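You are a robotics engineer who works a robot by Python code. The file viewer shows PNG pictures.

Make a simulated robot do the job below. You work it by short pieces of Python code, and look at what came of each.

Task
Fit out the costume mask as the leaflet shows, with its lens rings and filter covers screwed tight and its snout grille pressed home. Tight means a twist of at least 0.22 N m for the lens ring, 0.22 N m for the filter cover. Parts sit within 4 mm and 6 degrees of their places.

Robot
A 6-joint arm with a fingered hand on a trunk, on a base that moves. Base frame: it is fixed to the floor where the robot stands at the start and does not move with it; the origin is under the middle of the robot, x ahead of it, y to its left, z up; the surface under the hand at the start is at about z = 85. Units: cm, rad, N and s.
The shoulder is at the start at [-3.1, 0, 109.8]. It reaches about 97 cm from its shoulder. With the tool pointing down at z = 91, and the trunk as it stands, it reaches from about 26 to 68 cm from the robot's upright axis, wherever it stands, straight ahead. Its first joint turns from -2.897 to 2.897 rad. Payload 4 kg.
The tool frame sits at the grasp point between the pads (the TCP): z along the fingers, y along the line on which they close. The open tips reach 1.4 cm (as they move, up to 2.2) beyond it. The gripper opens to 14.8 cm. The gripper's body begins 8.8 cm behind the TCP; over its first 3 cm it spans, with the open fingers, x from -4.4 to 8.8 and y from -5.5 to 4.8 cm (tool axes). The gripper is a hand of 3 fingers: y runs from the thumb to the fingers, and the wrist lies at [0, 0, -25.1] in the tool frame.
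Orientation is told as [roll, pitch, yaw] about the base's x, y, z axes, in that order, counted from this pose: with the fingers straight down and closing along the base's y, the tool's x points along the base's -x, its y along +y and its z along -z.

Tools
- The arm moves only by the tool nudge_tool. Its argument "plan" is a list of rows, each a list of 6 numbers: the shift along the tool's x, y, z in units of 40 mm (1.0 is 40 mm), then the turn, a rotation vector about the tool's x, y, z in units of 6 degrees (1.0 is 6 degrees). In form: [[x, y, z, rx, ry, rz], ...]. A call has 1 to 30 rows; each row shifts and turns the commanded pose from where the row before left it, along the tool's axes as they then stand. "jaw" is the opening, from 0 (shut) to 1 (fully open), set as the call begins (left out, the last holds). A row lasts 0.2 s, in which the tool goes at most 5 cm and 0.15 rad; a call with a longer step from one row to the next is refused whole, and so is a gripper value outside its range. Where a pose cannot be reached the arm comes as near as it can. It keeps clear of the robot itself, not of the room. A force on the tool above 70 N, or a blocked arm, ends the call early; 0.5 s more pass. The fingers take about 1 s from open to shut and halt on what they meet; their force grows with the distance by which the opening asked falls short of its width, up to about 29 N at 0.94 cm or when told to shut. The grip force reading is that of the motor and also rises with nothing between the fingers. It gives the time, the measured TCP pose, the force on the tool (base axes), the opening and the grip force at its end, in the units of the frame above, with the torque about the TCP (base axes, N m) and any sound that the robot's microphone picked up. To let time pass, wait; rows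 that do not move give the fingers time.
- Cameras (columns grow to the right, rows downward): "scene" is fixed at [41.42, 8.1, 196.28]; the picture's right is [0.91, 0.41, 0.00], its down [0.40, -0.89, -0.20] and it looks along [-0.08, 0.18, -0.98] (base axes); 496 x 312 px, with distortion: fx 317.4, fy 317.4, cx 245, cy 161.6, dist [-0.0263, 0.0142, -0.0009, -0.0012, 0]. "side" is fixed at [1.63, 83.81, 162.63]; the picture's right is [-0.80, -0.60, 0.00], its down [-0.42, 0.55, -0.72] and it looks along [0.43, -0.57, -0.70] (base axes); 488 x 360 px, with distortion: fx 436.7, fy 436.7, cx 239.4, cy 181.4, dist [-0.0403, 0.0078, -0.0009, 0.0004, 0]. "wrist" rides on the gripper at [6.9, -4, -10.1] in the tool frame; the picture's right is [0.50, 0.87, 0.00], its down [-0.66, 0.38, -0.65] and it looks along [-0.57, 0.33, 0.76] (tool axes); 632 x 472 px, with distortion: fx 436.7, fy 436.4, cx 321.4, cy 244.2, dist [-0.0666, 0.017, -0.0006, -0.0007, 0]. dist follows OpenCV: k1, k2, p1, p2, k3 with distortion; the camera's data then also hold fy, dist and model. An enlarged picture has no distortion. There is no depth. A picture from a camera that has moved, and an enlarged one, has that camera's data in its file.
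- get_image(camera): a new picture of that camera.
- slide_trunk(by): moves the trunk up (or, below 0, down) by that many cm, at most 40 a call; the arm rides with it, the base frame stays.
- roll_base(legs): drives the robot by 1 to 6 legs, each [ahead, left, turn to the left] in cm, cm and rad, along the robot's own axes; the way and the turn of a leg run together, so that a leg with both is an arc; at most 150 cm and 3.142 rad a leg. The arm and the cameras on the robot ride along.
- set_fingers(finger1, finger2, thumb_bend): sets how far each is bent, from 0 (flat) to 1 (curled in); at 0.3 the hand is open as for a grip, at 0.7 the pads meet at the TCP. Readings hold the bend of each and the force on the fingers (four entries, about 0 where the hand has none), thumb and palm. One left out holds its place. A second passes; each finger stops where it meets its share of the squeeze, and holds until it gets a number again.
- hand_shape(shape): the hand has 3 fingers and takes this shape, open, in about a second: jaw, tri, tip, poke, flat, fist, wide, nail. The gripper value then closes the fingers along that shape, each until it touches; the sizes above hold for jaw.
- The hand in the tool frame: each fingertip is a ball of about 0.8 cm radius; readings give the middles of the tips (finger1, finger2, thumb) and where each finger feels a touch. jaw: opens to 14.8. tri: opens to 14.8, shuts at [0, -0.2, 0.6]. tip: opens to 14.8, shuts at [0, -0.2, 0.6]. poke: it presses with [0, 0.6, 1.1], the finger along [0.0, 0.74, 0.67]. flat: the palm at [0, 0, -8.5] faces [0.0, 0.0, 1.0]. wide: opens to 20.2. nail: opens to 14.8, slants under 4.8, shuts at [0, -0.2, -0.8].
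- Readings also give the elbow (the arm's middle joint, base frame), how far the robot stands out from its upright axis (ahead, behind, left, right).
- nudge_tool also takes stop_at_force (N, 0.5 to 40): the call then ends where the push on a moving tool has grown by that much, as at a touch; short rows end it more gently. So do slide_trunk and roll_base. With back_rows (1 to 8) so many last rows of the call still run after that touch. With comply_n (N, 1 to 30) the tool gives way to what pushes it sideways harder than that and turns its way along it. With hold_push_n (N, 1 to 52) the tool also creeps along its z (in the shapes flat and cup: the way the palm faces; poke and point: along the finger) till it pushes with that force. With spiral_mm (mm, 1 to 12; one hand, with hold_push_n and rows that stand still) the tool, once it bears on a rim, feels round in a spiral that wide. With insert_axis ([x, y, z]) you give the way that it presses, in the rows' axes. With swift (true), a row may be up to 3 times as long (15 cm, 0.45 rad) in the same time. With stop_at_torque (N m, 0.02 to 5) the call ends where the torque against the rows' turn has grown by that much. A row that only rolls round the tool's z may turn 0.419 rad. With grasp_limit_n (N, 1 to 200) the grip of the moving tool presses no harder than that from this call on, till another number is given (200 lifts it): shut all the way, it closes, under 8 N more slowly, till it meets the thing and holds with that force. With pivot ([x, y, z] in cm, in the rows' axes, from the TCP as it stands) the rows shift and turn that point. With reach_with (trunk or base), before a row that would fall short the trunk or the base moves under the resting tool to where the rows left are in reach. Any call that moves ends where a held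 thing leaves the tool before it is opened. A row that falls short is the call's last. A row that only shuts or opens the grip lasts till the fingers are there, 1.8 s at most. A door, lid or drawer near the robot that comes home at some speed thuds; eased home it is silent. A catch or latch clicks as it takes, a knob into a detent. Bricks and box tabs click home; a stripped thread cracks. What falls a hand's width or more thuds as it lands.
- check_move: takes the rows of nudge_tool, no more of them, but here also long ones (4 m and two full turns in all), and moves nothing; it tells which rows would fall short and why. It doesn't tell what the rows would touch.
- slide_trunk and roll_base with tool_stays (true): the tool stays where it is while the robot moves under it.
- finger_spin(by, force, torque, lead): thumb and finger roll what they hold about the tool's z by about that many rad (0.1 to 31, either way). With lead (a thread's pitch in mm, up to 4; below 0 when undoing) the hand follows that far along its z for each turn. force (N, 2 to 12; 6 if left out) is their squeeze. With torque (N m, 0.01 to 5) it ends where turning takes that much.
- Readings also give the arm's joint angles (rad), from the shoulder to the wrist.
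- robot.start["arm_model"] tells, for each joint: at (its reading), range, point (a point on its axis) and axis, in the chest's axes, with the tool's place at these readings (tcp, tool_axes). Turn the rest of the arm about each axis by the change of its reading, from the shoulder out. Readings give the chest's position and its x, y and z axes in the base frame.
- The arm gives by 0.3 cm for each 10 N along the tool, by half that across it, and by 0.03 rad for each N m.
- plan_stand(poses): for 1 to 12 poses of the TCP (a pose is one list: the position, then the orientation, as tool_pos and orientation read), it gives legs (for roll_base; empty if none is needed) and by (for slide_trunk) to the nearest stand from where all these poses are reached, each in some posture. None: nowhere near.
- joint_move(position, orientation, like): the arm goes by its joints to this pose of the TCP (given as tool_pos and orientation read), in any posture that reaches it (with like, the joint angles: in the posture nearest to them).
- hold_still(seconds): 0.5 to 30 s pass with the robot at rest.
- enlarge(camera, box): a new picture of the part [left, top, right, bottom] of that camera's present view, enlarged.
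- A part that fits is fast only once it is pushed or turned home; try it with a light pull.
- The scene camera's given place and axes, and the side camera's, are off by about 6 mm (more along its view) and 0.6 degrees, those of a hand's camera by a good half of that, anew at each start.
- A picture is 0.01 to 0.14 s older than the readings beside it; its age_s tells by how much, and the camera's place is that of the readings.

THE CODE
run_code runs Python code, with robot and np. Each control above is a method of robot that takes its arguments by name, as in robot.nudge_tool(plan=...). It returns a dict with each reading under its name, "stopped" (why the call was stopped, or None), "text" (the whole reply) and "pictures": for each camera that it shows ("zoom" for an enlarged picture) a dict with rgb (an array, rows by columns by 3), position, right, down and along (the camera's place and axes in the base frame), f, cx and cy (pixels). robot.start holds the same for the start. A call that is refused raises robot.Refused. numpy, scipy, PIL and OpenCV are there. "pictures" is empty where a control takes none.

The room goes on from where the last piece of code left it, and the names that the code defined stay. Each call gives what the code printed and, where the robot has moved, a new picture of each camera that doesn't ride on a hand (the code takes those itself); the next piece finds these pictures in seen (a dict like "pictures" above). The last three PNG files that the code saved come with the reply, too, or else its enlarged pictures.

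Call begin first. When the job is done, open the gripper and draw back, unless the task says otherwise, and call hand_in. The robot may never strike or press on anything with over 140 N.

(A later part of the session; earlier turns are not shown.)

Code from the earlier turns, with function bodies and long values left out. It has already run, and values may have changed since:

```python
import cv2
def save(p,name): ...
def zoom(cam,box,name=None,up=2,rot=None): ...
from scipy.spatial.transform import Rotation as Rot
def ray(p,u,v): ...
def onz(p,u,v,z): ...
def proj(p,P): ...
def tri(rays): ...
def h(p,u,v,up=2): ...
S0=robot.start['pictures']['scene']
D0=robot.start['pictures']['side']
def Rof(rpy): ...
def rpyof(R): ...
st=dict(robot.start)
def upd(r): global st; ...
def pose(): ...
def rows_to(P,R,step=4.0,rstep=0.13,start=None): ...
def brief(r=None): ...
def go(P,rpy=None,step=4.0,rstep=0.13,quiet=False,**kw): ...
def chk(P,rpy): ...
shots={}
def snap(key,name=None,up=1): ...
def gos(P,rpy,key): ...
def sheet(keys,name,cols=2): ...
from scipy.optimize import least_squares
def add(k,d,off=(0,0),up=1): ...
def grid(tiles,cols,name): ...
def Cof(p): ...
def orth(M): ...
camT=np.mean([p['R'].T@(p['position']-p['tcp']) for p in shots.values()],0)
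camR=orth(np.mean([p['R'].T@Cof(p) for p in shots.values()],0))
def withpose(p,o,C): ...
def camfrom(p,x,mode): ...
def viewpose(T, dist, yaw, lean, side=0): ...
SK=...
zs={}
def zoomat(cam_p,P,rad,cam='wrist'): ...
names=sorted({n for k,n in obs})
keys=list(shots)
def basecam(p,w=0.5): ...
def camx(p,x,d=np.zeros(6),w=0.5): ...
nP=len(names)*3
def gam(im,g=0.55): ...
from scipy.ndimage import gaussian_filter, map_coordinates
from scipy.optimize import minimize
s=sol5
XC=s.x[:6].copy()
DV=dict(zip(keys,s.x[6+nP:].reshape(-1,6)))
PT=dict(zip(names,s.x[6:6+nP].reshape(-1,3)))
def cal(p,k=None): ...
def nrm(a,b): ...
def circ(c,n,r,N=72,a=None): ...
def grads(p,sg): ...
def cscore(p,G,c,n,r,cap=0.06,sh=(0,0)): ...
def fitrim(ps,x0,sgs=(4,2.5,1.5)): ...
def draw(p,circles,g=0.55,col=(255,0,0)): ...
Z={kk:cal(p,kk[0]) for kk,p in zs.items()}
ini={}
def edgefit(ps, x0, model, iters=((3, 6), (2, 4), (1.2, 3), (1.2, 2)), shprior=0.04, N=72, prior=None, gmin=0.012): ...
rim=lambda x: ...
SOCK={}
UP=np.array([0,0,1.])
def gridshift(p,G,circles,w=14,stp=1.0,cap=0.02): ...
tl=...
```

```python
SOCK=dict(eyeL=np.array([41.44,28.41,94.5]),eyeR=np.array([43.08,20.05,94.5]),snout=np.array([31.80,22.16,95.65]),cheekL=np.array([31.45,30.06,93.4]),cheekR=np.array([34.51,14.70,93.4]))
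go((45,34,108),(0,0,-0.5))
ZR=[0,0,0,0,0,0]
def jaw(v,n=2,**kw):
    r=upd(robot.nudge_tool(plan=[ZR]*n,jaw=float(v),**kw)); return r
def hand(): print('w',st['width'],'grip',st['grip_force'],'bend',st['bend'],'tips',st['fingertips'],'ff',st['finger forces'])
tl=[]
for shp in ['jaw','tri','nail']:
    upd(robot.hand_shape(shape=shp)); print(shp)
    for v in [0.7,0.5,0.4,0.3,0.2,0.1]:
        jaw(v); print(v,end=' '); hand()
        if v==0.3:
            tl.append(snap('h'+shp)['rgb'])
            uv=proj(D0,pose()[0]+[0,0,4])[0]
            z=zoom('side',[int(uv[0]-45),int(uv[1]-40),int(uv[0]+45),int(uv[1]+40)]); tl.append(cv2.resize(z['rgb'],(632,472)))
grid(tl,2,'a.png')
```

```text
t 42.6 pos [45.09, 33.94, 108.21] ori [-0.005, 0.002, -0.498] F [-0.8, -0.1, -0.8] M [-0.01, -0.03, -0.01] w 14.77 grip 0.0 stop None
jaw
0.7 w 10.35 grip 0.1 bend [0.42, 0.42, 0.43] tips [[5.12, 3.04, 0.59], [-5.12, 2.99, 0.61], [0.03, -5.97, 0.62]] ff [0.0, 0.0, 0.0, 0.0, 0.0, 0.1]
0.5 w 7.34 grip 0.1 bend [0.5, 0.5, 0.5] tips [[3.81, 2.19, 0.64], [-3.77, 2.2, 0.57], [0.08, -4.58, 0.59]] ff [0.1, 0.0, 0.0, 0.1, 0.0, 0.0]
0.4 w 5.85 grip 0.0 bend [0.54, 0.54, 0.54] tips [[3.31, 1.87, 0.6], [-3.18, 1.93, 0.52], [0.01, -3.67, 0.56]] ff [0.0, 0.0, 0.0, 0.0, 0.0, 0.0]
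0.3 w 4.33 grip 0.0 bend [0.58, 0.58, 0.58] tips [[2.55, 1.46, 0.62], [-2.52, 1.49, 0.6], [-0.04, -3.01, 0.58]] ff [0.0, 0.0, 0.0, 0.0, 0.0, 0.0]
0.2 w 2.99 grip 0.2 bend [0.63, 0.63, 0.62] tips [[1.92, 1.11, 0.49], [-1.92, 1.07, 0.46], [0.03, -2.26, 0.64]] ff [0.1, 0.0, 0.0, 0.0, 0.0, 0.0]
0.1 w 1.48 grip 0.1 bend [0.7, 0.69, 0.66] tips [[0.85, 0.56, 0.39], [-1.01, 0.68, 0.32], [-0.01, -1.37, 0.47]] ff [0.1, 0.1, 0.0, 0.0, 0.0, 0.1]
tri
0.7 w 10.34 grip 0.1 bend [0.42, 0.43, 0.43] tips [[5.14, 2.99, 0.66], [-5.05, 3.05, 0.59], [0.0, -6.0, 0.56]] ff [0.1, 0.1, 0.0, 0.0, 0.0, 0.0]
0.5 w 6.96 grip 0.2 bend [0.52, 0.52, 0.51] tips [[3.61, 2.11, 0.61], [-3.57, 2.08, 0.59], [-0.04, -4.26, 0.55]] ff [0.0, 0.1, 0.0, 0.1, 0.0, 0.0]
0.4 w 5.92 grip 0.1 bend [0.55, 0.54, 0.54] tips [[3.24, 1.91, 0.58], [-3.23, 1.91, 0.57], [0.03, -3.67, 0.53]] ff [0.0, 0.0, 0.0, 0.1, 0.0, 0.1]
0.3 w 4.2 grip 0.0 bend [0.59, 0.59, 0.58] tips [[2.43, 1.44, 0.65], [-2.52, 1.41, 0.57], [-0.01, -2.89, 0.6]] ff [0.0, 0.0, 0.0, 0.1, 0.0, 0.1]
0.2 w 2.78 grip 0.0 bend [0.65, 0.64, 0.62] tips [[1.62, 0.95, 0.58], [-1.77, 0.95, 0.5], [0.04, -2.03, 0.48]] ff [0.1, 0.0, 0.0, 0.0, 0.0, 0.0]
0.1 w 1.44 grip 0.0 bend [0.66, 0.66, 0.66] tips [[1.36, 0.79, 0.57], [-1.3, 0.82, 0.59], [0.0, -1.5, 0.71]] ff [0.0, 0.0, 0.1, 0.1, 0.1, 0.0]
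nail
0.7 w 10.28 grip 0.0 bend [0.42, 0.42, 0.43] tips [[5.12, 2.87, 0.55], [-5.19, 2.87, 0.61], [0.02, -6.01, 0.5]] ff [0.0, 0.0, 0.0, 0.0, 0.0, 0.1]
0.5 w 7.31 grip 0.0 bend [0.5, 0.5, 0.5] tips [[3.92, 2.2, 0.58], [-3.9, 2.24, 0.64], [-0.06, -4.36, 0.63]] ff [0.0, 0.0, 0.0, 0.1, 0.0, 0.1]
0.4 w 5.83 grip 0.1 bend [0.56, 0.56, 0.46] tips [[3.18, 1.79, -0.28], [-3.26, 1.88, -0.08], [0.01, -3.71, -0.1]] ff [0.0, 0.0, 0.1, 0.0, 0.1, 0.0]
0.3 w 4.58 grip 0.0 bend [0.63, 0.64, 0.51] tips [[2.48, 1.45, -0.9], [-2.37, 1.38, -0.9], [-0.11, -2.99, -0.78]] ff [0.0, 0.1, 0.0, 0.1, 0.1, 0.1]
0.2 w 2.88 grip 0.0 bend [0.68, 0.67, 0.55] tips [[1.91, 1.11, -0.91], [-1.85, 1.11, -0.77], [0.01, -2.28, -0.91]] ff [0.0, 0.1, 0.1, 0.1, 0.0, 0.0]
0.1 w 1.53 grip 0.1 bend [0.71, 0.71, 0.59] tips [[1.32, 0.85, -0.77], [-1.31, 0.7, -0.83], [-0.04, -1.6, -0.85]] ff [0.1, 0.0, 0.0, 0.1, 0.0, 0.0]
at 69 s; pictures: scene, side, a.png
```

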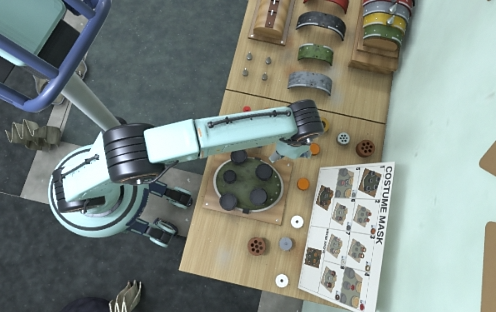

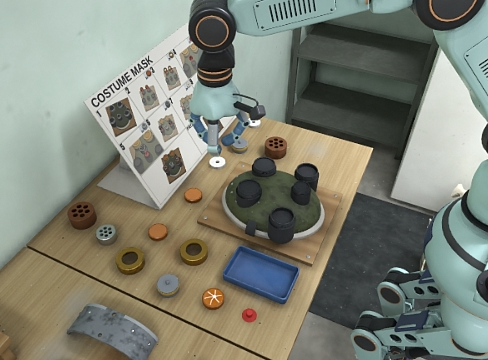

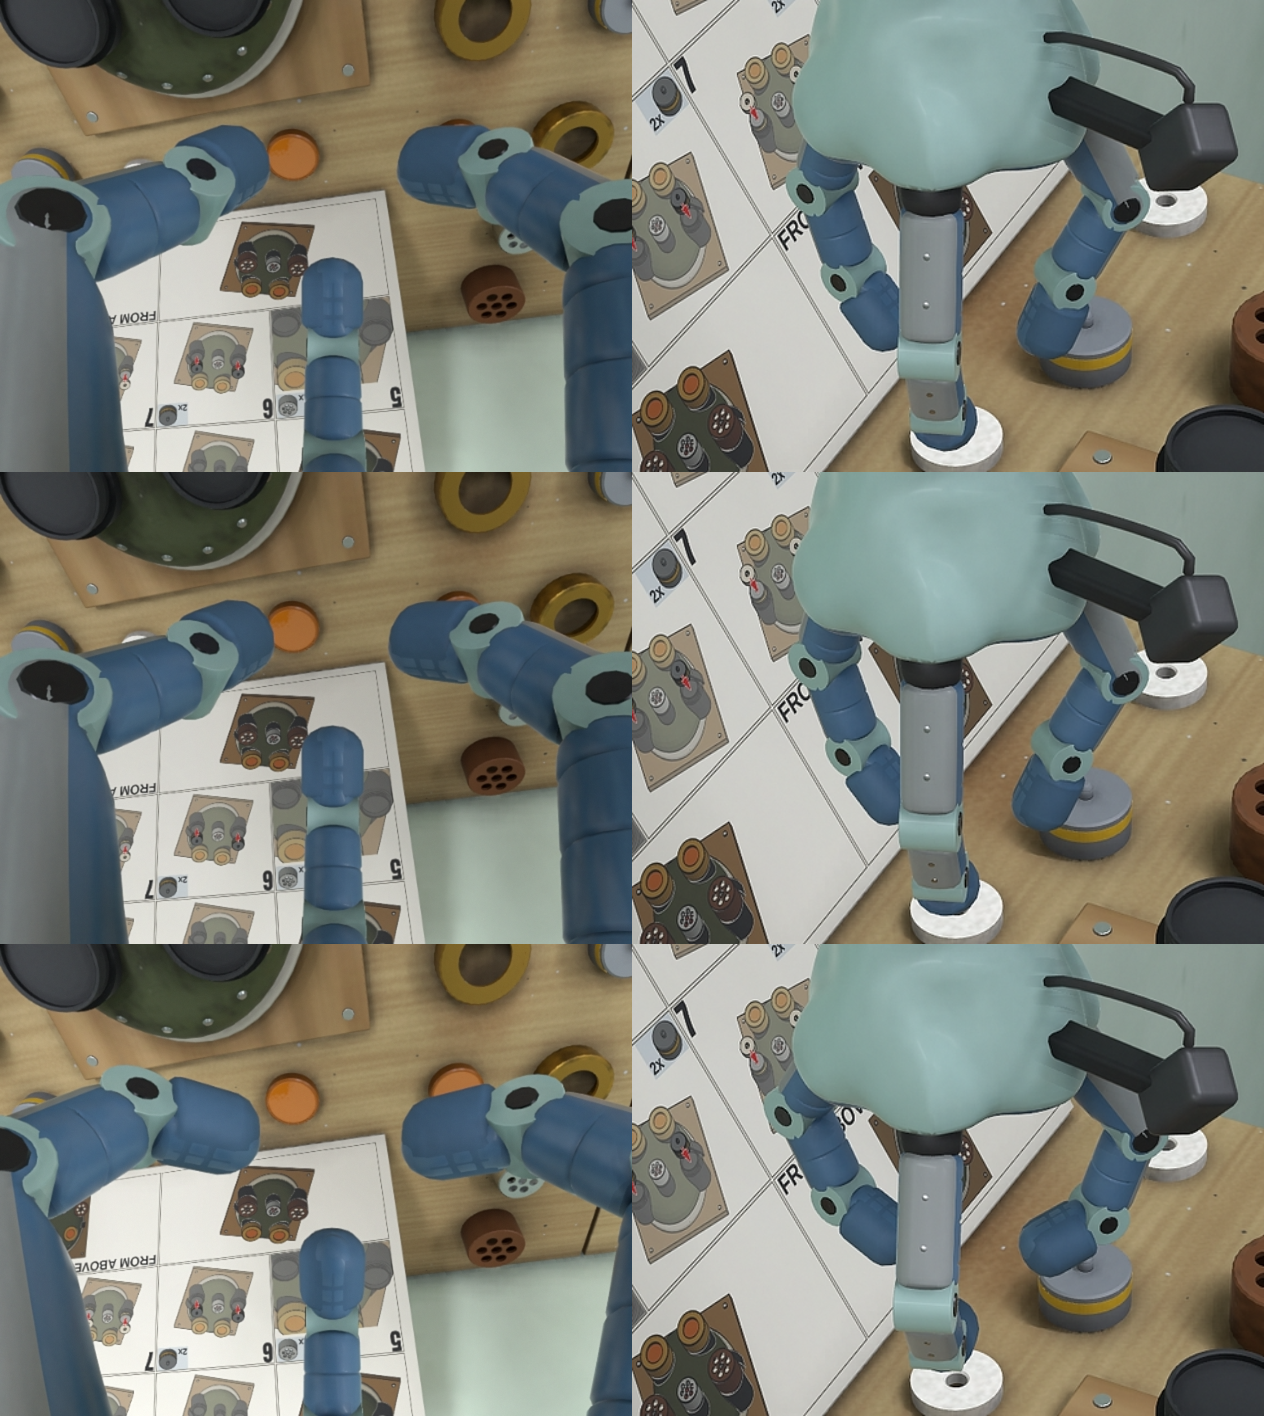

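```python
upd(robot.hand_shape(shape='tri')); jaw(1.0)
PARTS=dict(lens2=[55.8,31.6,85.7],lens1=[54.7,45.3,85.7],ring1=[44.3,44.7,86.5],ring2=[53.7,54.9,86.5],cartL=[42.8,54.5,86.8],valve=[26.0,49.2,85.5],grille=[63.26,53.38,86.5],coverL=[72,53.3,87.9],
 pad1=[58.9,18.39,85.45],pad2=[61.54,-1.76,85.45],cartR=[57.9,9.9,86.8],coverR=[49.23,5.1,87.9])
PARTS={k:np.array(v) for k,v in PARTS.items()}
def survey(key,P,R,which,rad=4):
    c=chk(P,R)
    if not c.startswith('every'): print(key,c); return
    p=gos(P,R,key)
    for n in which:
        z=zoomat(cal(p),PARTS[n],rad)
        if z is not None: zs[(key,n)]=z; Z[(key,n)]=cal(z)
W=['lens2','lens1','ring1','ring2','cartL']
survey('u0',*viewpose((50,42,86),33,-0.4,0.5)[:2],W)
survey('u1',(42,38,103),(0,0,0.1),W)
survey('u2',(48,50,103),(0,0,-1.6),W)
survey('u3',*viewpose((49,47,86),31,-1.8,0.45)[:2],W)
sheet(['u0','u1','u2','u3'],'a.png')
print([k for k in zs if k[0][0]=='u'])
grid([gam(zs[k]['rgb'],0.8) for k in zs if k[0][0]=='u' and k[1]=='lens1'],2,'b.png')
grid([gam(zs[k]['rgb'],0.8) for k in zs if k[0][0]=='u' and k[1]=='lens2'],2,'c.png')
```

```text
u0 would fall short: row 2 (row 2: joint 5 at its end (1 is at the shoulder); short by 2.4 cm and 0.14 rad; no clear posture reaches the last pose from here; it does with the base 7.1 cm ahead and 7.1 to the left; it does with the tool turned by [0.419, -0.209, -0.209] rad about the base axes; with reach_with the robot looks for a place from which the rows are in reach)
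fingertips at the last pose, as now bent (base frame): [[40.3, 48.4, 107.0], [51.9, 42.7, 101.1], [42.1, 34.3, 107.0]]
t 72.8 pos [41.95, 38.15, 102.98] ori [-0.002, 0.002, 0.101] F [0.1, -0.6, -1.3] M [-0.06, 0.02, 0.01] w 14.72 grip 0.1 stop None
u2 would fall short: row 6 (row 6: the arm is stretched; short by 1.4 cm and 0.175 rad; the last pose is in reach with the trunk moved by 5.0 cm; with reach_with the robot looks for a place from which the rows are in reach)
fingertips at the last pose, as now bent (base frame): [[52.2, 57.2, 102.3], [51.8, 43.0, 102.3], [39.7, 50.5, 102.3]]
t 76.7 pos [47.37, 52.22, 103.38] ori [-0.241, 0.388, -1.849] F [-0.1, -0.6, -0.5] M [-0.01, 0.01, 0.03] w 14.72 grip 0.0 stop None
Traceback (most recent call last):
  File "code19", line 18, in <module>
    sheet(['u0','u1','u2','u3'],'a.png')
    ~~~~~^^^^^^^^^^^^^^^^^^^^^^^^^^^^^^^
  File "code9", line 13, in sheet
    ims=[np.asarray(shots[k]['rgb']).astype(np.uint8) for k in keys]
                    ~~~~~^^^
KeyError: 'u0'
at 77 s; pictures: scene, side, 175_zoom.png, 176_zoom.png, 177_zoom.png
```

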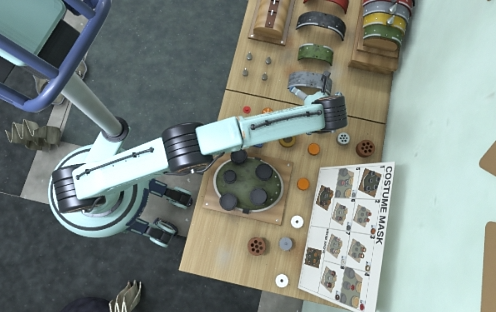

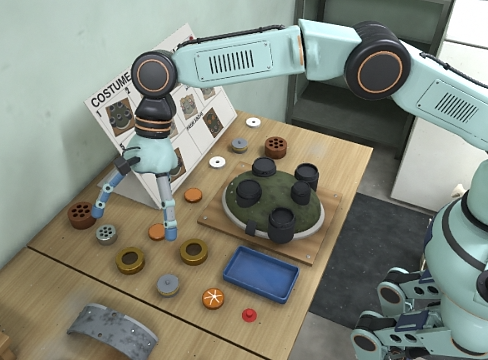

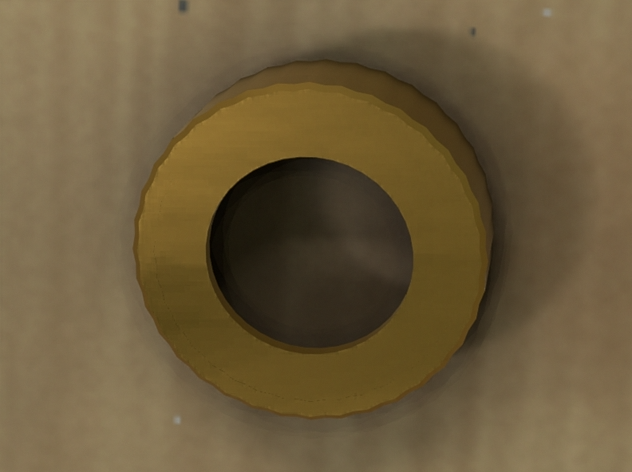

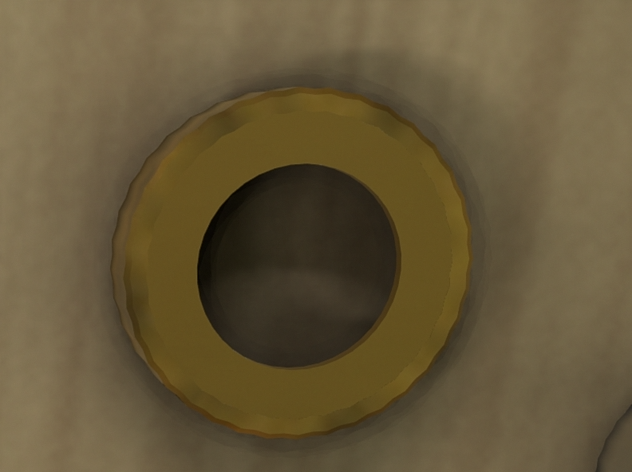

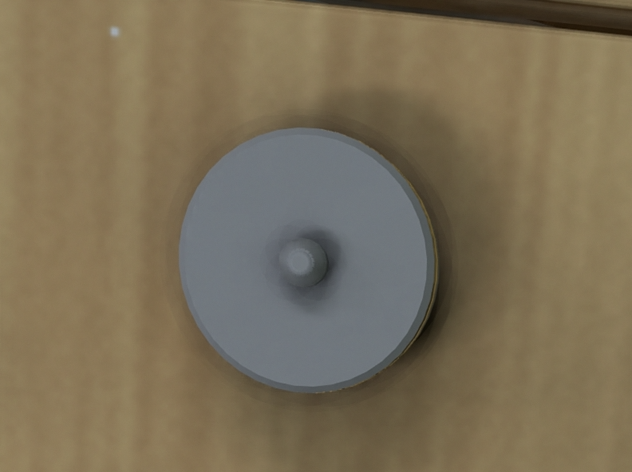

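```python
go((34,34,112),(0,0,-0.9))
# look at the table's front from outside its edge, to the left of the robot
P=np.array([2,52,100.]); 
for rpy in [(0,0,-0.9),(0,0,-0.5)]: print(chk(P,rpy).split('\n')[0])
print(st['stands out'])
for n,uv in [('knee1',(192,199)),('knee2',(176,236))]:
    print(n,onz(S0,*uv,55),onz(S0,*uv,40))
print(tri([ray(S0,190,199),ray(D0,356,322)]),tri([ray(S0,176,236),ray(D0,382,285)]))
print('belly',tri([ray(S0,150,195),ray(D0,430,240)]))
print('mast',onz(S0,80,60,160),onz(S0,112,128,110))
```

```text
t 78.9 pos [34.26, 34.01, 112.04] ori [-0.002, -0.006, -0.899] F [0.1, 0.5, -0.9] M [-0.02, 0.02, 0.01] w 14.72 grip 0.1 stop None
would fall short: row 2, 3, 4 (row 2: the arm would meet the robot's body; short by 5.5 cm and 0.0 rad; no clear posture reaches the last pose from here; it does with the base -10.0 cm ahead and 0.0 to the left; it does with the tool turned by [0.035, 0.262, 0.0] rad about the base axes; with reach_with the robot looks for a place from which the rows are in reach)
would fall short: row 2, 3, 4 (row 2: the arm would meet the robot's body; short by 5.5 cm and 0.052 rad; no clear posture reaches the last pose from here; it does with the base -10.0 cm ahead and 0.0 to the left; it does with the tool turned by [0.122, 0.227, 0.0] rad about the base axes; with reach_with the robot looks for a place from which the rows are in reach)
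[42.9, 29.3, 43.2, 26.0]
knee1 [15.344  8.782 55.   ] [12.575  8.854 40.   ]
knee2 [16.028 -8.508 55.   ] [ 13.333 -10.271  40.   ]
(array([12.036,  8.826, 37.567]), [0.8862078605622162, 0.8862078605622159]) (array([ 12.224, -11.007,  33.545]), [0.05538755518761739, 0.05538755518760905])
belly (array([ 4.658,  3.516, 78.838]), [0.25033388038546794, 0.25033388038548327])
mast [ 14.291  18.092 160.   ] [ -4.073  17.238 110.   ]
at 79 s; pictures: scene, side
```

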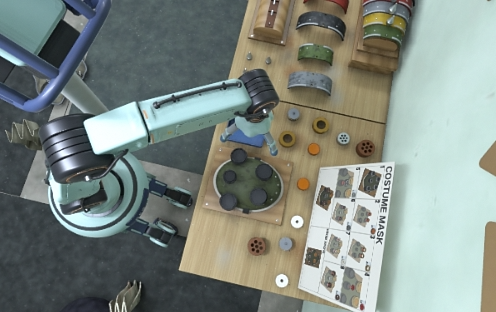

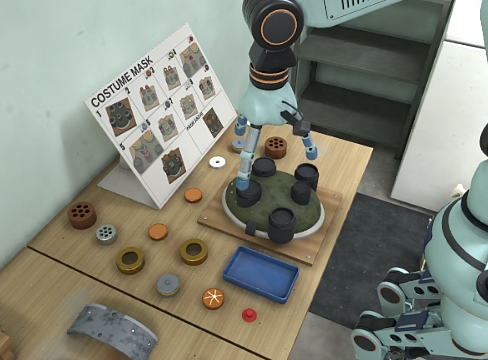

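```python
go((38,12,114),(0,0,-0.6))
r=upd(robot.roll_base(legs=[[0,0,0.195],[3,25,0]])); print(r['text'])
```

```text
t 80.6 pos [37.91, 11.83, 113.79] ori [0.009, 0.002, -0.603] F [-0.2, -0.3, 0.0] M [0.04, 0.02, -0.03] w 14.72 grip 0.0 stop None
time_s: 84.3
tool_pos: [33.16, 43.77, 113.85]
orientation: [0.006, -0.002, -0.409]
force: [0.0, -0.7, 0.6]
moment: [0.01, -0.01, 0.04]
width: 14.72
grip_force: 0.1
shape: tri
bend: [0.3, 0.3, 0.3]
finger forces: [0.0, 0.0, 0.0, 0.0, 0.0, 0.0]
fingertips: [[7.11, 4.14, 0.65], [-7.14, 4.07, 0.64], [-0.04, -8.23, 0.6]]
joint angles: [-0.319, -0.017, 0.0, 1.768, -0.049, 1.239, -0.634]
elbow: [3.75, 26.69, 146.25]
trunk travel left (down, up): [-25.0, 6.7]
robot x, y, heading: [-1.49, 24.35, 0.198]
stands out: [47.0, 29.3, 33.4, 26.0]
chest position: [-7.6, 23.49, 110.21]
chest axes: [[0.9695, 0.1903, -0.1541], [-0.1927, 0.9813, -0.0002], [0.1512, 0.0299, 0.988]]
at 84 s; pictures: scene, side
```

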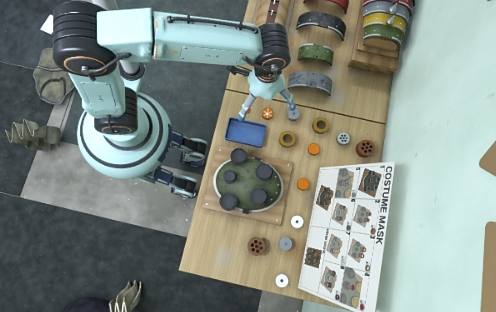

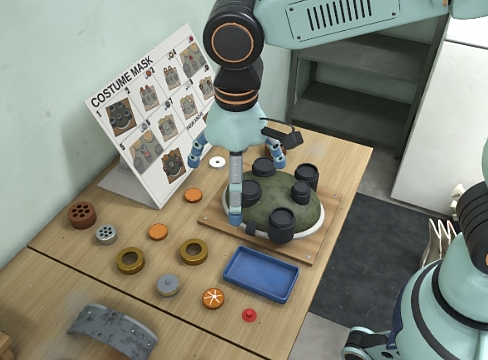

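```python
survey('u0',*viewpose((50,42,86),33,-0.4,0.5)[:2],W)
survey('u2',(48,50,103),(0,0,-1.6),W)
survey('u4',*viewpose((38,22,92),30,-0.5,0.55)[:2],[])
tiles=[]
for k in ['u0','u2','u4']:
  for n in ['sFR','sFL','sBR','sBL','pad1','coverR','cracked','grille']:
    uv=proj(cal(shots[k]),PT[n])[0]
    if not(10<uv[0]<622 and 10<uv[1]<462): continue
    im=np.asarray(shots[k]['rgb']).astype(np.uint8); s=6
    M=np.array([[s,0,72-s*uv[0]],[0,s,72-s*uv[1]]]); c=cv2.warpAffine(im,M,(144,144),flags=cv2.INTER_CUBIC)
    cv2.drawMarker(c,(72,72),(255,0,0),cv2.MARKER_CROSS,10,1); cv2.putText(c,k+n,(2,12),0,0.45,(0,0,255),1); tiles.append(c)
grid(tiles,8,'a.png')
print([k for k in zs if k[0][0]=='u'])
grid([gam(zs[k]['rgb'],0.8) for k in zs if k[0][0]=='u' and k[1]=='lens1'],2,'b.png')
grid([gam(zs[k]['rgb'],0.8) for k in zs if k[0][0]=='u' and k[1]=='lens2'],2,'c.png')
```

```text
t 86.1 pos [44.96, 41.34, 105.65] ori [-0.267, 0.427, -0.464] F [0.0, -0.1, 0.4] M [-0.02, 0.0, -0.05] w 14.72 grip 0.0 stop None
t 89.0 pos [48.15, 49.9, 103.05] ori [-0.005, -0.001, -1.596] F [-0.4, -0.3, 0.1] M [-0.02, 0.03, 0.05] w 14.72 grip 0.1 stop None
t 91.9 pos [34.64, 21.98, 108.72] ori [-0.292, 0.466, -0.566] F [0.3, 0.1, 0.2] M [0.02, 0.02, 0.04] w 14.72 grip 0.1 stop None
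[('u1', 'lens2'), ('u1', 'lens1'), ('u1', 'ring1'), ('u1', 'ring2'), ('u1', 'cartL'), ('u3', 'lens2'), ('u3', 'lens1'), ('u3', 'ring1'), ('u3', 'ring2'), ('u3', 'cartL'), ('u0', 'lens2'), ('u0', 'lens1'), ('u0', 'ring1'), ('u0', 'ring2'), ('u0', 'cartL'), ('u2', 'lens2'), ('u2', 'lens1'), ('u2', 'ring1')]
at 92 s; pictures: scene, side, a.png, b.png, c.png
```

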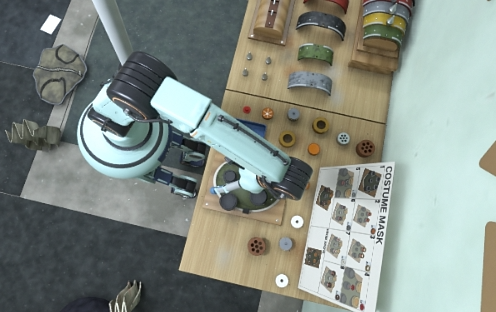

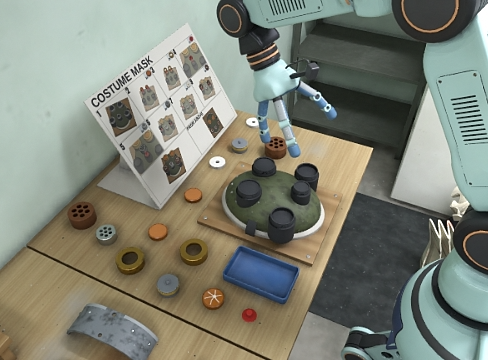

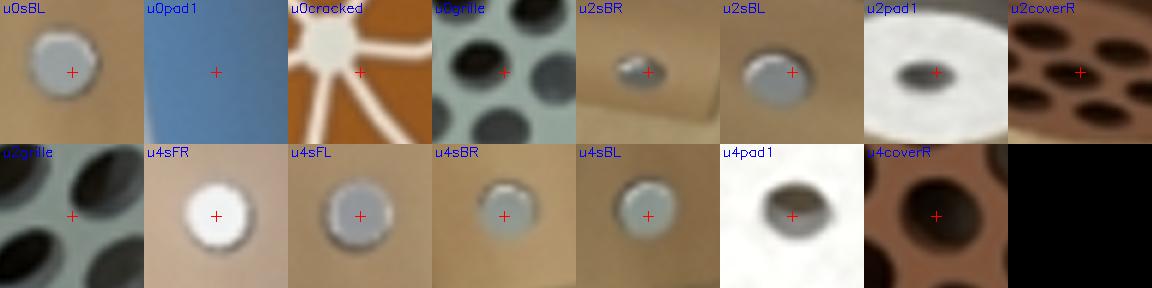

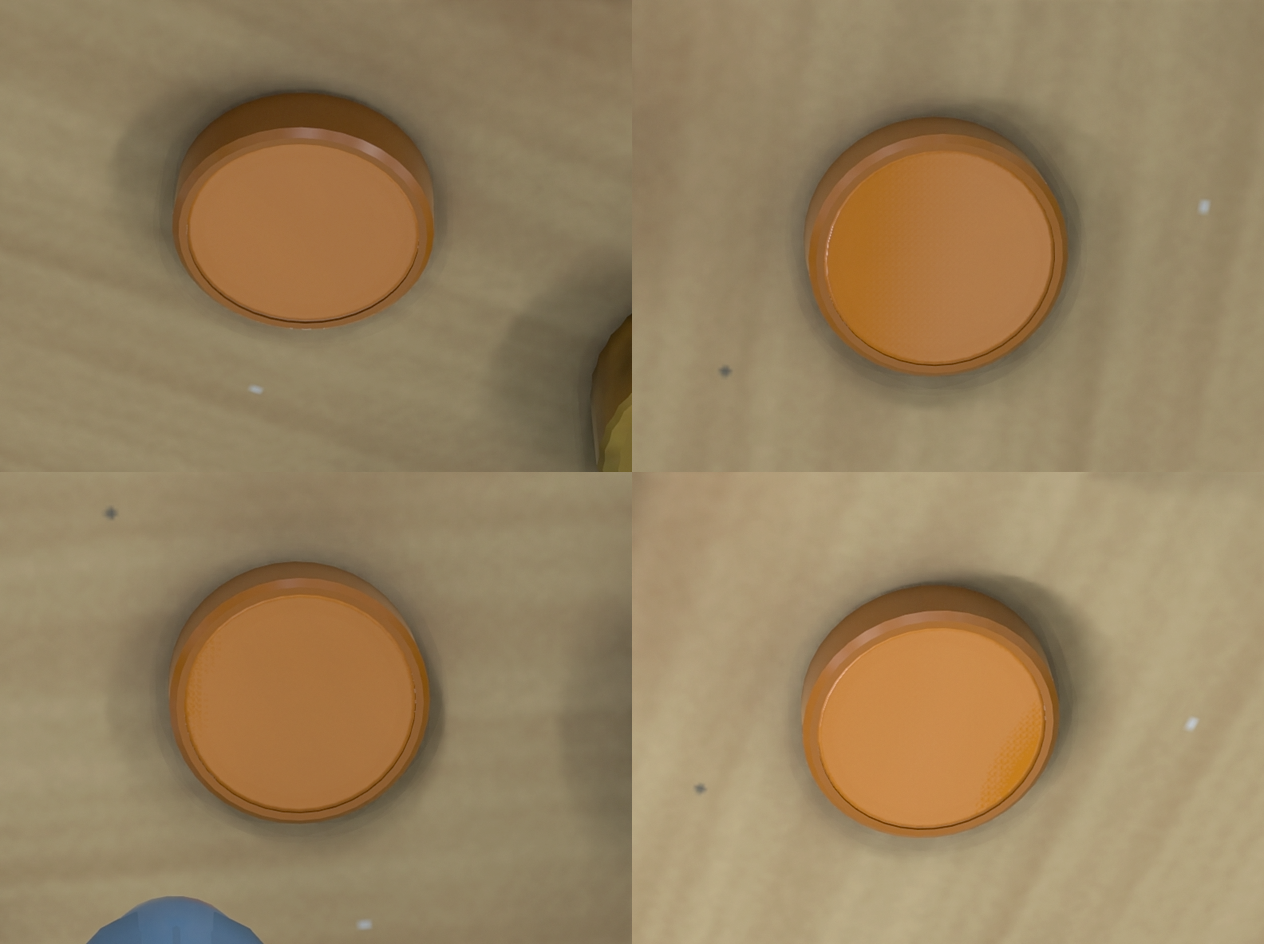

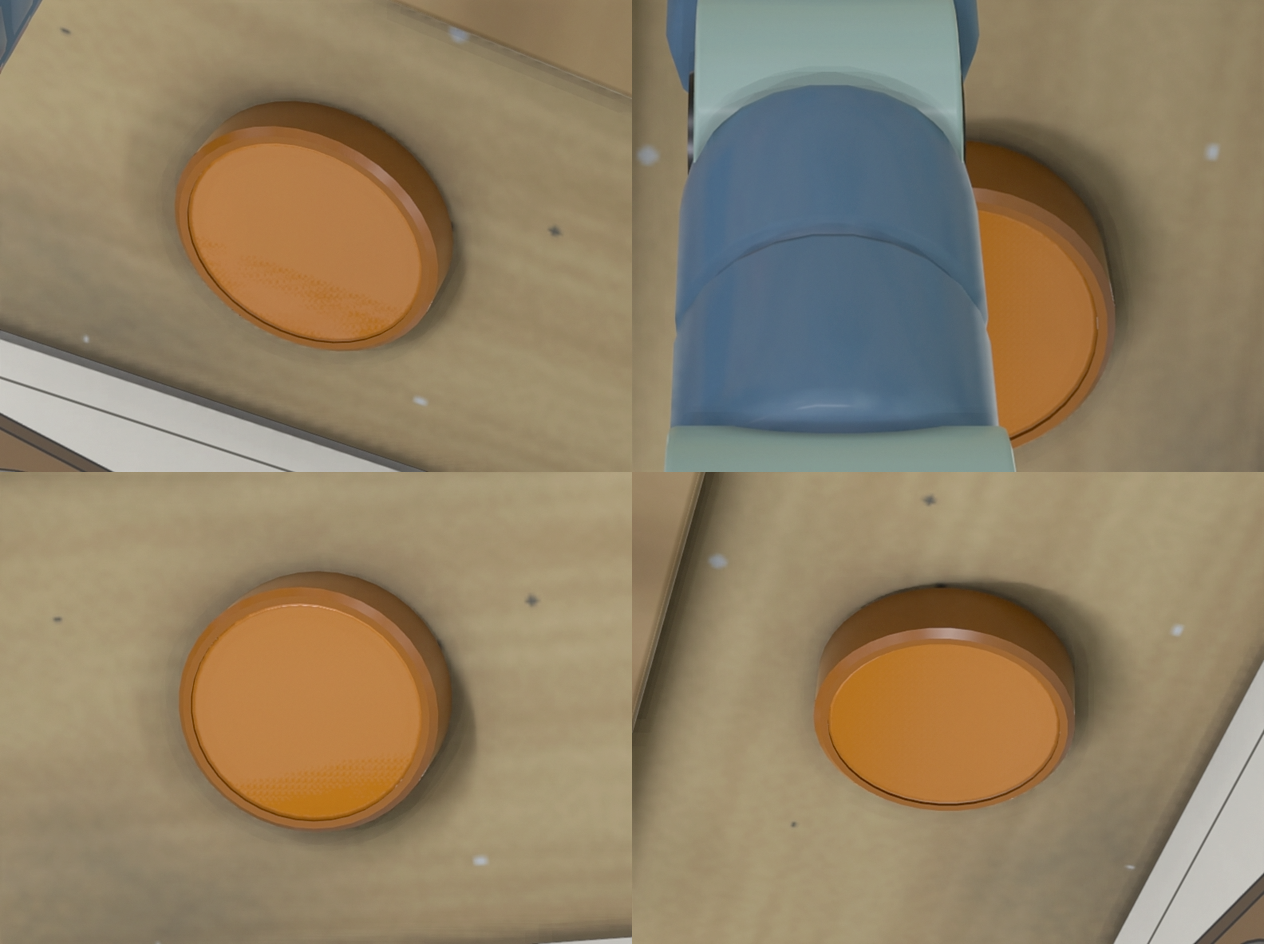

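```python
ANG=np.arange(72)*2*np.pi/72; DIRS=np.stack([np.cos(ANG),np.sin(ANG)],1)
def hullpts(p,circles):
    uv=proj(p,np.vstack([circ(c,n,r,180) for c,n,r in circles])); sp=uv@DIRS.T; i=sp.argmax(0)
    return uv[i],sp.max(0)
def hullfit(ps,x0,model,iters=((3,14),(2,7),(1.2,4),(1.2,2.5)),shp=0.05,prior=None,masks=None,gmin=0.015):
    x=np.array(x0,float); nx=len(x); sh=np.zeros((len(ps),2))
    for sg,w in iters:
        data=[]
        for i,p in enumerate(ps):
            G=grads(p,sg); H,Wd=G[0].shape[1:]
            uv,_=hullpts(p,model(x)); uv=uv+sh[i]
            ss=np.arange(-w,w+.01,0.25); q=uv[:,None]+ss[None,:,None]*DIRS[:,None]
            g=np.array([map_coordinates(G[0][k],[q[...,1],q[...,0]],order=1)*DIRS[:,:1]+map_coordinates(G[1][k],[q[...,1],q[...,0]],order=1)*DIRS[:,1:] for k in range(3)])
            g=np.sqrt((g**2).mean(0)); b=g.argmax(1); ok=(b>0)&(b<len(ss)-1)&(g.max(1)>gmin)&(uv[:,0]>4)&(uv[:,0]<Wd-4)&(uv[:,1]>4)&(uv[:,1]<H-4)
            if masks is not None and masks[i] is not None: ok&=masks[i](uv)
            data.append((ok,(q[np.arange(72),b]*DIRS).sum(1)))
        def res(y):
            m=model(y[:nx]); S=y[nx:].reshape(-1,2); out=[]
            for i,p in enumerate(ps):
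                ok,sv=data[i]; e=(hullpts(p,m)[1]+DIRS@S[i]-sv)[ok]
                out.append(np.sign(e)*np.sqrt(2*(np.sqrt(1+e*e)-1))*0.35)
                out.append(S[i]/(shp*p['f']/np.linalg.norm(np.array(m[0][0])-p['position'])))
            if prior: out.append(np.atleast_1d(prior(y[:nx])))
            return np.concatenate(out)
        o=least_squares(res,np.r_[x,sh.ravel()],diff_step=None); x=o.x[:nx]; sh=o.x[nx:].reshape(-1,2)
    return x,sh,float(np.median(np.abs(o.fun))/0.35)
def drawh(p,circles,sh=(0,0),g=0.8):
    im=gam(p['rgb'],g).copy()
    for c,n,r in circles:
        for u,v in proj(p,circ(c,n,r,60))+sh: cv2.circle(im,(int(round(u)),int(round(v))),1,(255,0,255),-1)
    return im
cyl=lambda x:[([x[0],x[1],x[2]],UP,x[3]),([x[0],x[1],x[2]-x[4]],UP,x[3])]
FIT={}
def fitpart(n,r,hh,skip=(),c=None,pre='u'):
    ks=[k for k in Z if k[1]==n and k[0] not in skip and k[0][0] in pre]; ps=[Z[k] for k in ks]
    c=PARTS[n] if c is None else c
    x,sh,e=hullfit(ps,np.r_[c,r,hh],cyl); FIT[n]=x; print(n,x,'bottom',round(x[2]-x[4],2),'err',round(e,2),np.abs(sh).max().round(1))
    return [cv2.resize(drawh(p,cyl(x),s_),None,fx=.6,fy=.6,interpolation=cv2.INTER_AREA) for p,s_ in zip(ps,sh)]
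c1=tri([ray(Z[(k,'lens1')],*uv) for k,uv in [('u1',(304,232)),('u3',(308,258)),('u0',(301,232)),('u2',(300,257))]]); print(c1)
c2=tri([ray(Z[(k,'lens2')],*uv) for k,uv in [('u1',(305,242)),('u0',(307,241)),('u2',(312,251))]]); print(c2)
tl=fitpart('lens1',2.15,0.8,c=c1[0]-[0,0,.1])+fitpart('lens2',2.15,0.8,skip=('u3',),c=c2[0]-[0,0,.1])
grid(tl,4,'a.png')
grid([cv2.resize(gam(zs[k]['rgb'],0.8),None,fx=.6,fy=.6) for n in ['ring1','ring2','cartL'] for k in zs if k[0][0]=='u' and k[1]==n],4,'b.png')
```

```text
(array([54.624, 45.   , 85.926]), [0.025193182050008995, 0.07144893851395888, 0.04126090846905376, 0.03414161258547774])
(array([55.855, 31.442, 85.912]), [0.03407401507657432, 0.0493995819992552, 0.021072478408516247])
lens1 [54.595 44.978 85.516  2.196  0.574] bottom 84.94 err 0.55 2.4
lens2 [55.791 31.489 85.741  2.178  0.777] bottom 84.96 err 0.66 2.0
at 92 s; pictures: a.png, b.png
```

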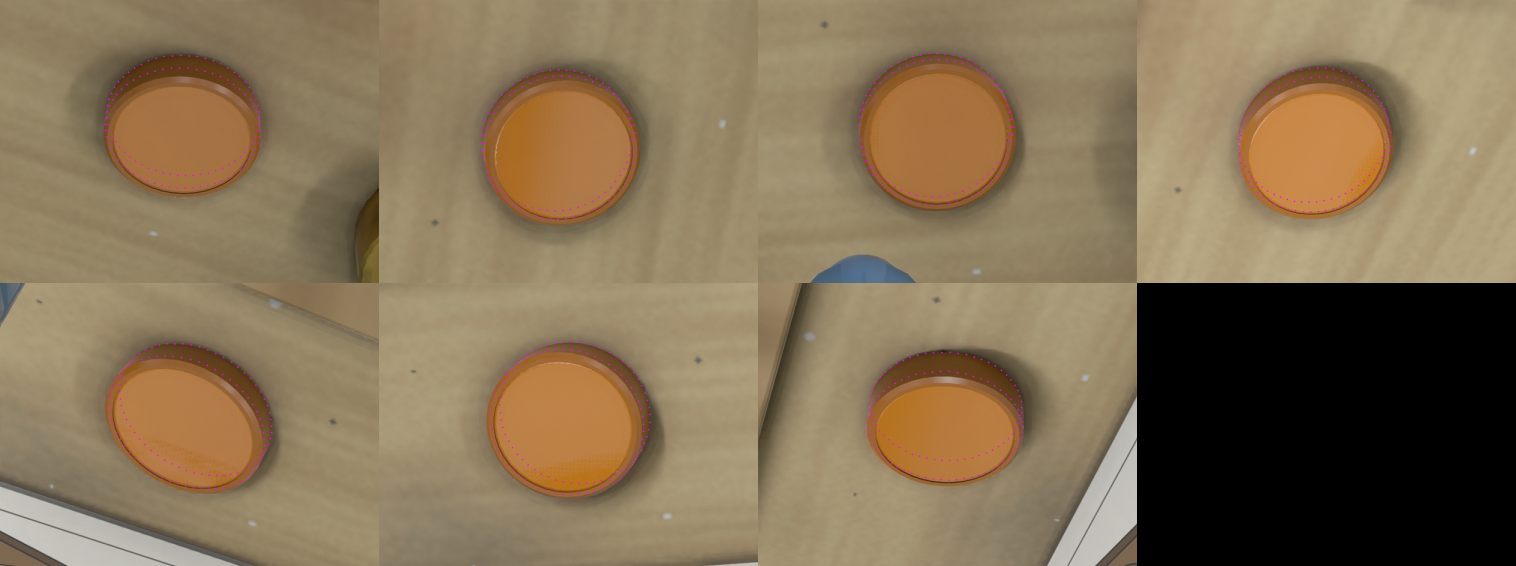

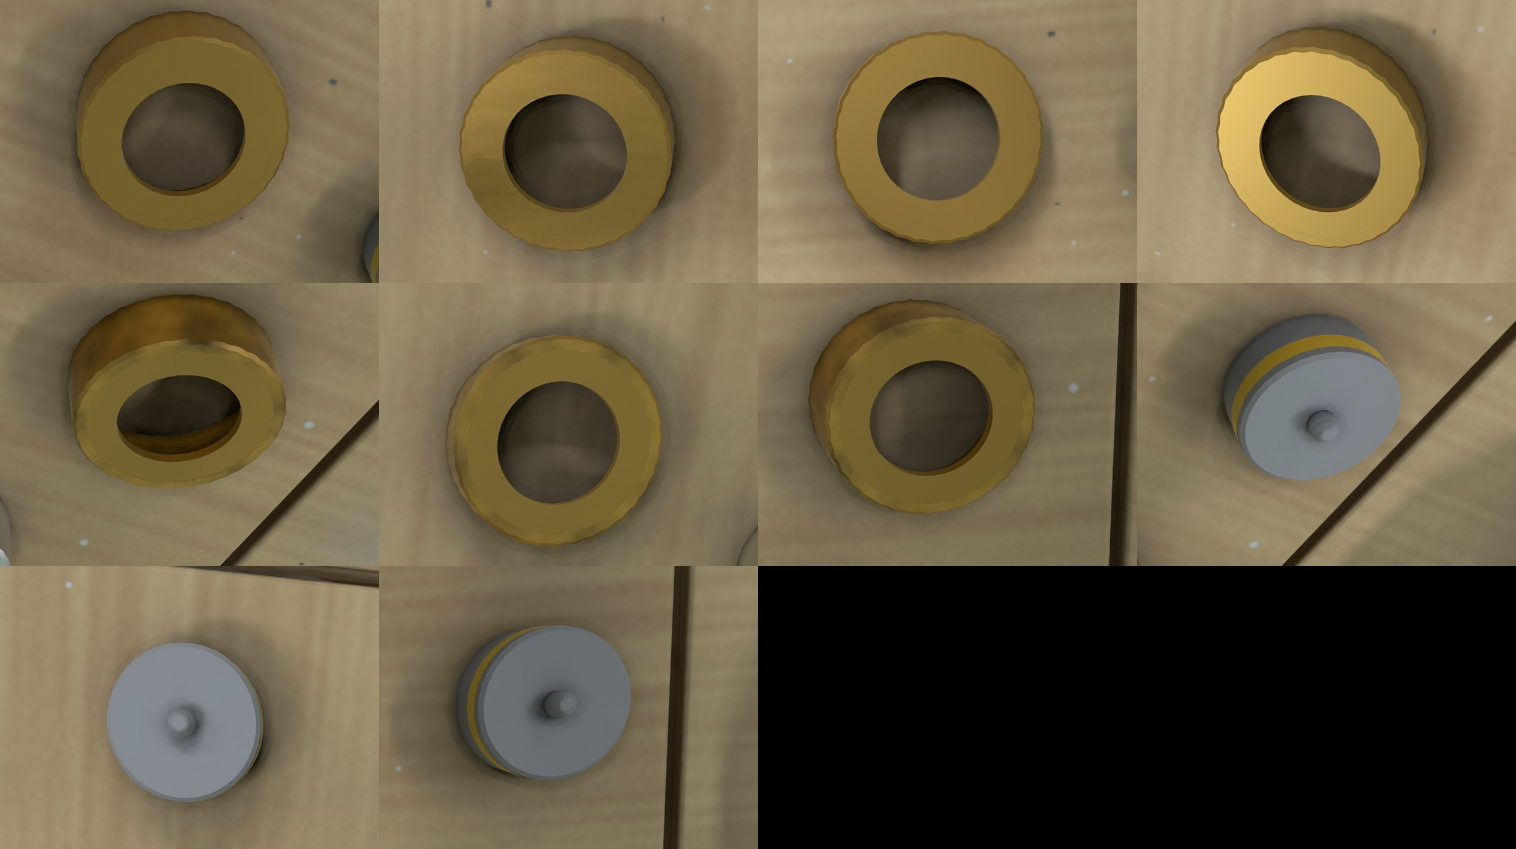

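```python
PARTS['lens1']=np.array([54.61,44.99,85.92]); PARTS['lens2']=np.array([55.83,31.46,85.92])
PARTS['ring1']=tri([ray(Z[(k,'ring1')],*uv) for k,uv in [('u1',(305,232)),('u3',(312,255)),('u0',(300,232)),('u2',(305,255))]])[0]
PARTS['ring2']=tri([ray(Z[(k,'ring2')],*uv) for k,uv in [('u1',(298,225)),('u3',(298,265)),('u0',(288,225))]])[0]
print(PARTS['ring1'],PARTS['ring2'])
def rel(d=(0,0,0),dyaw=0,step=1.0,rstep=0.13,tail=0,quiet=True,**kw):
    p,R=pose(); R2=Rot.from_rotvec([0,0,dyaw]).as_matrix()@R
    rows=rows_to(p+np.array(d,float),R2,step,rstep)+[ZR]*tail
    r=upd(robot.nudge_tool(plan=rows,**kw))
    if not quiet or r['stopped']: brief()
    return r
def best_pose():
    p=snap('tmp'); o,C=basecam(p); R=C@camR.T; return o-R@camT,R
def fine(P,rpy,n=2,tol=0.06):
    R=Rof(rpy)
    for i in range(n):
        p,Rn=best_pose()
        if np.linalg.norm(p-P)<tol and Rot.from_matrix(Rn.T@R).magnitude()<0.005: break
        upd(robot.nudge_tool(plan=rows_to(P,R,1.0,start=(p,Rn))+[ZR]))
    p,Rn=best_pose(); print('at',p,rpyof(Rn)); return p
def W_(w): return w/14.77
go((45,35,108),(0,0,-0.6),quiet=True)
go((54.6,45,96),(0,0,-0.6),jaw=W_(6.0))
go((54.6,45,88),(0,0,-0.6),step=2)
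fine(np.array([54.61,44.99,87.2]),(0,0,-0.6)); hand()
p=snap('x','a.png',2)
```

```text
[44.247 44.396 86.658] [53.563 54.395 86.663]
t 94.8 pos [54.68, 45.18, 96.06] ori [-0.001, -0.009, -0.603] F [0.3, -0.4, -0.6] M [-0.01, 0.0, 0.02] w 7.13 grip 6.2 stop None
t 96.3 pos [54.69, 44.79, 87.85] ori [0.005, 0.002, -0.598] F [0.5, 0.1, -0.4] M [-0.01, 0.04, 0.0] w 6.07 grip 0.0 stop None
at [54.579 45.137 87.111] [-0.002 -0.004 -0.598]
w 6.07 grip 0.1 bend [0.54, 0.54, 0.54] tips [[3.31, 1.86, 0.68], [-3.28, 1.93, 0.59], [0.03, -3.74, 0.59]] ff [0.0, 0.0, 0.1, 0.0, 0.0, 0.0]
at 97 s; pictures: scene, side, a.png
```

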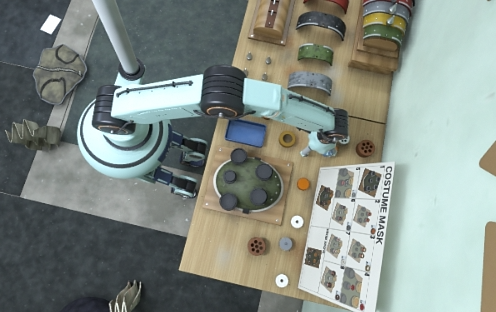

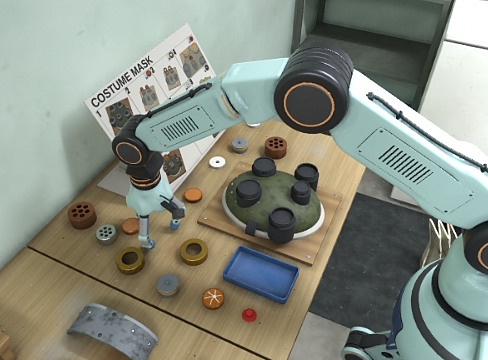

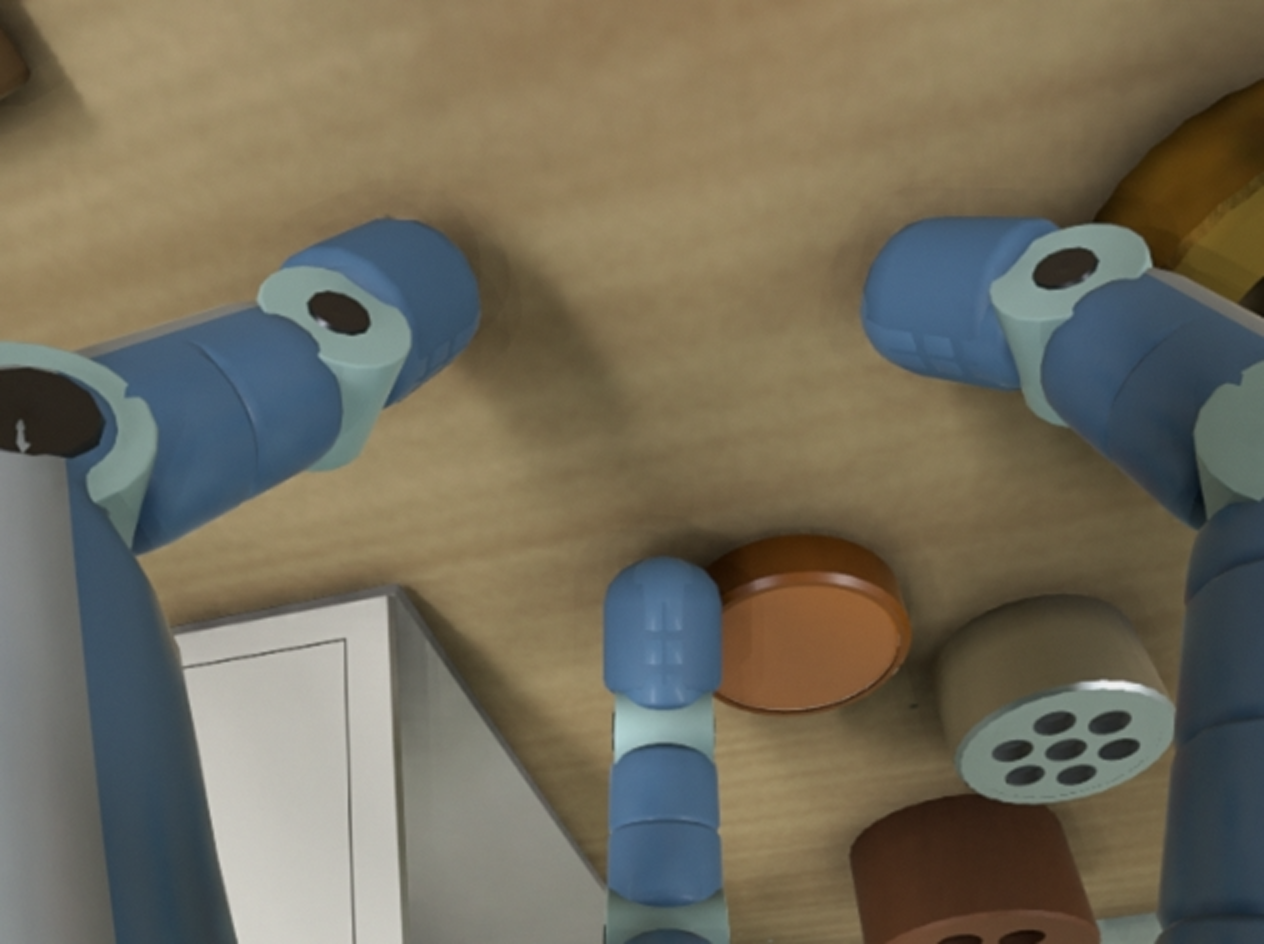

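```python
print(st['text'])
LOG=[]
def upd(r):
    global st
    st={k:v for k,v in r.items() if k!='pictures'}; LOG.append(st)
    extra=[l for l in r['text'].split('\n') if l.split(':')[0] not in KNOWN]
    if extra: print('  >>',extra)
    return r
KNOWN={'time_s','tool_pos','orientation','force','moment','width','grip_force','shape','bend','finger forces','fingertips','joint angles','elbow','trunk travel left (down, up)','robot x, y, heading','stands out','chest position','chest axes',"joints allow a turn about the tool's z of"}
q=cal(shots['x']); print('lens now',onz(q,792/2,645/2,85.92),'grille',onz(q,1066/2,749/2,86.9), 'leaflet corner',onz(q,395/2,590/2,85))
rel((0,0,3),step=0.6); rel((-3,0,10),step=2,quiet=False)
snap('x2','a.png',2)
zoom('side',[60,175,270,330],'b.png')
```

```text
time_s: 97.4
tool_pos: [54.65, 45.13, 87.07]
orientation: [-0.002, -0.004, -0.597]
force: [-0.3, 0.1, -0.4]
moment: [0.01, -0.01, 0.0]
width: 6.07
grip_force: 0.1
shape: tri
bend: [0.54, 0.54, 0.54]
finger forces: [0.0, 0.0, 0.1, 0.0, 0.0, 0.0]
fingertips: [[3.31, 1.86, 0.68], [-3.28, 1.93, 0.59], [0.03, -3.74, 0.59]]
joint angles: [-0.152, 0.787, 0.0, 1.237, -0.033, 0.963, -0.609]
elbow: [25.73, 34.59, 128.78]
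joints allow a turn about the tool's z of: [3.491, -2.269]
trunk travel left (down, up): [-25.0, 6.7]
robot x, y, heading: [-1.49, 24.37, 0.198]
stands out: [66.6, 29.3, 33.4, 26.0]
chest position: [-7.59, 23.51, 110.21]
chest axes: [[0.9695, 0.1904, -0.1542], [-0.1927, 0.9813, -0.0002], [0.1513, 0.0299, 0.988]]
lens now [60.472 47.295 85.92 ] grille [63.09  52.929 86.9  ] leaflet corner [59.392 39.545 85.   ]
t 100.5 pos [51.83, 45.2, 100.28] ori [-0.007, -0.002, -0.599] F [-0.6, 0.1, -0.6] M [-0.03, 0.03, 0.02] w 6.07 grip 0.1 stop None
at 100 s; pictures: scene, side, a.png, b.png
```

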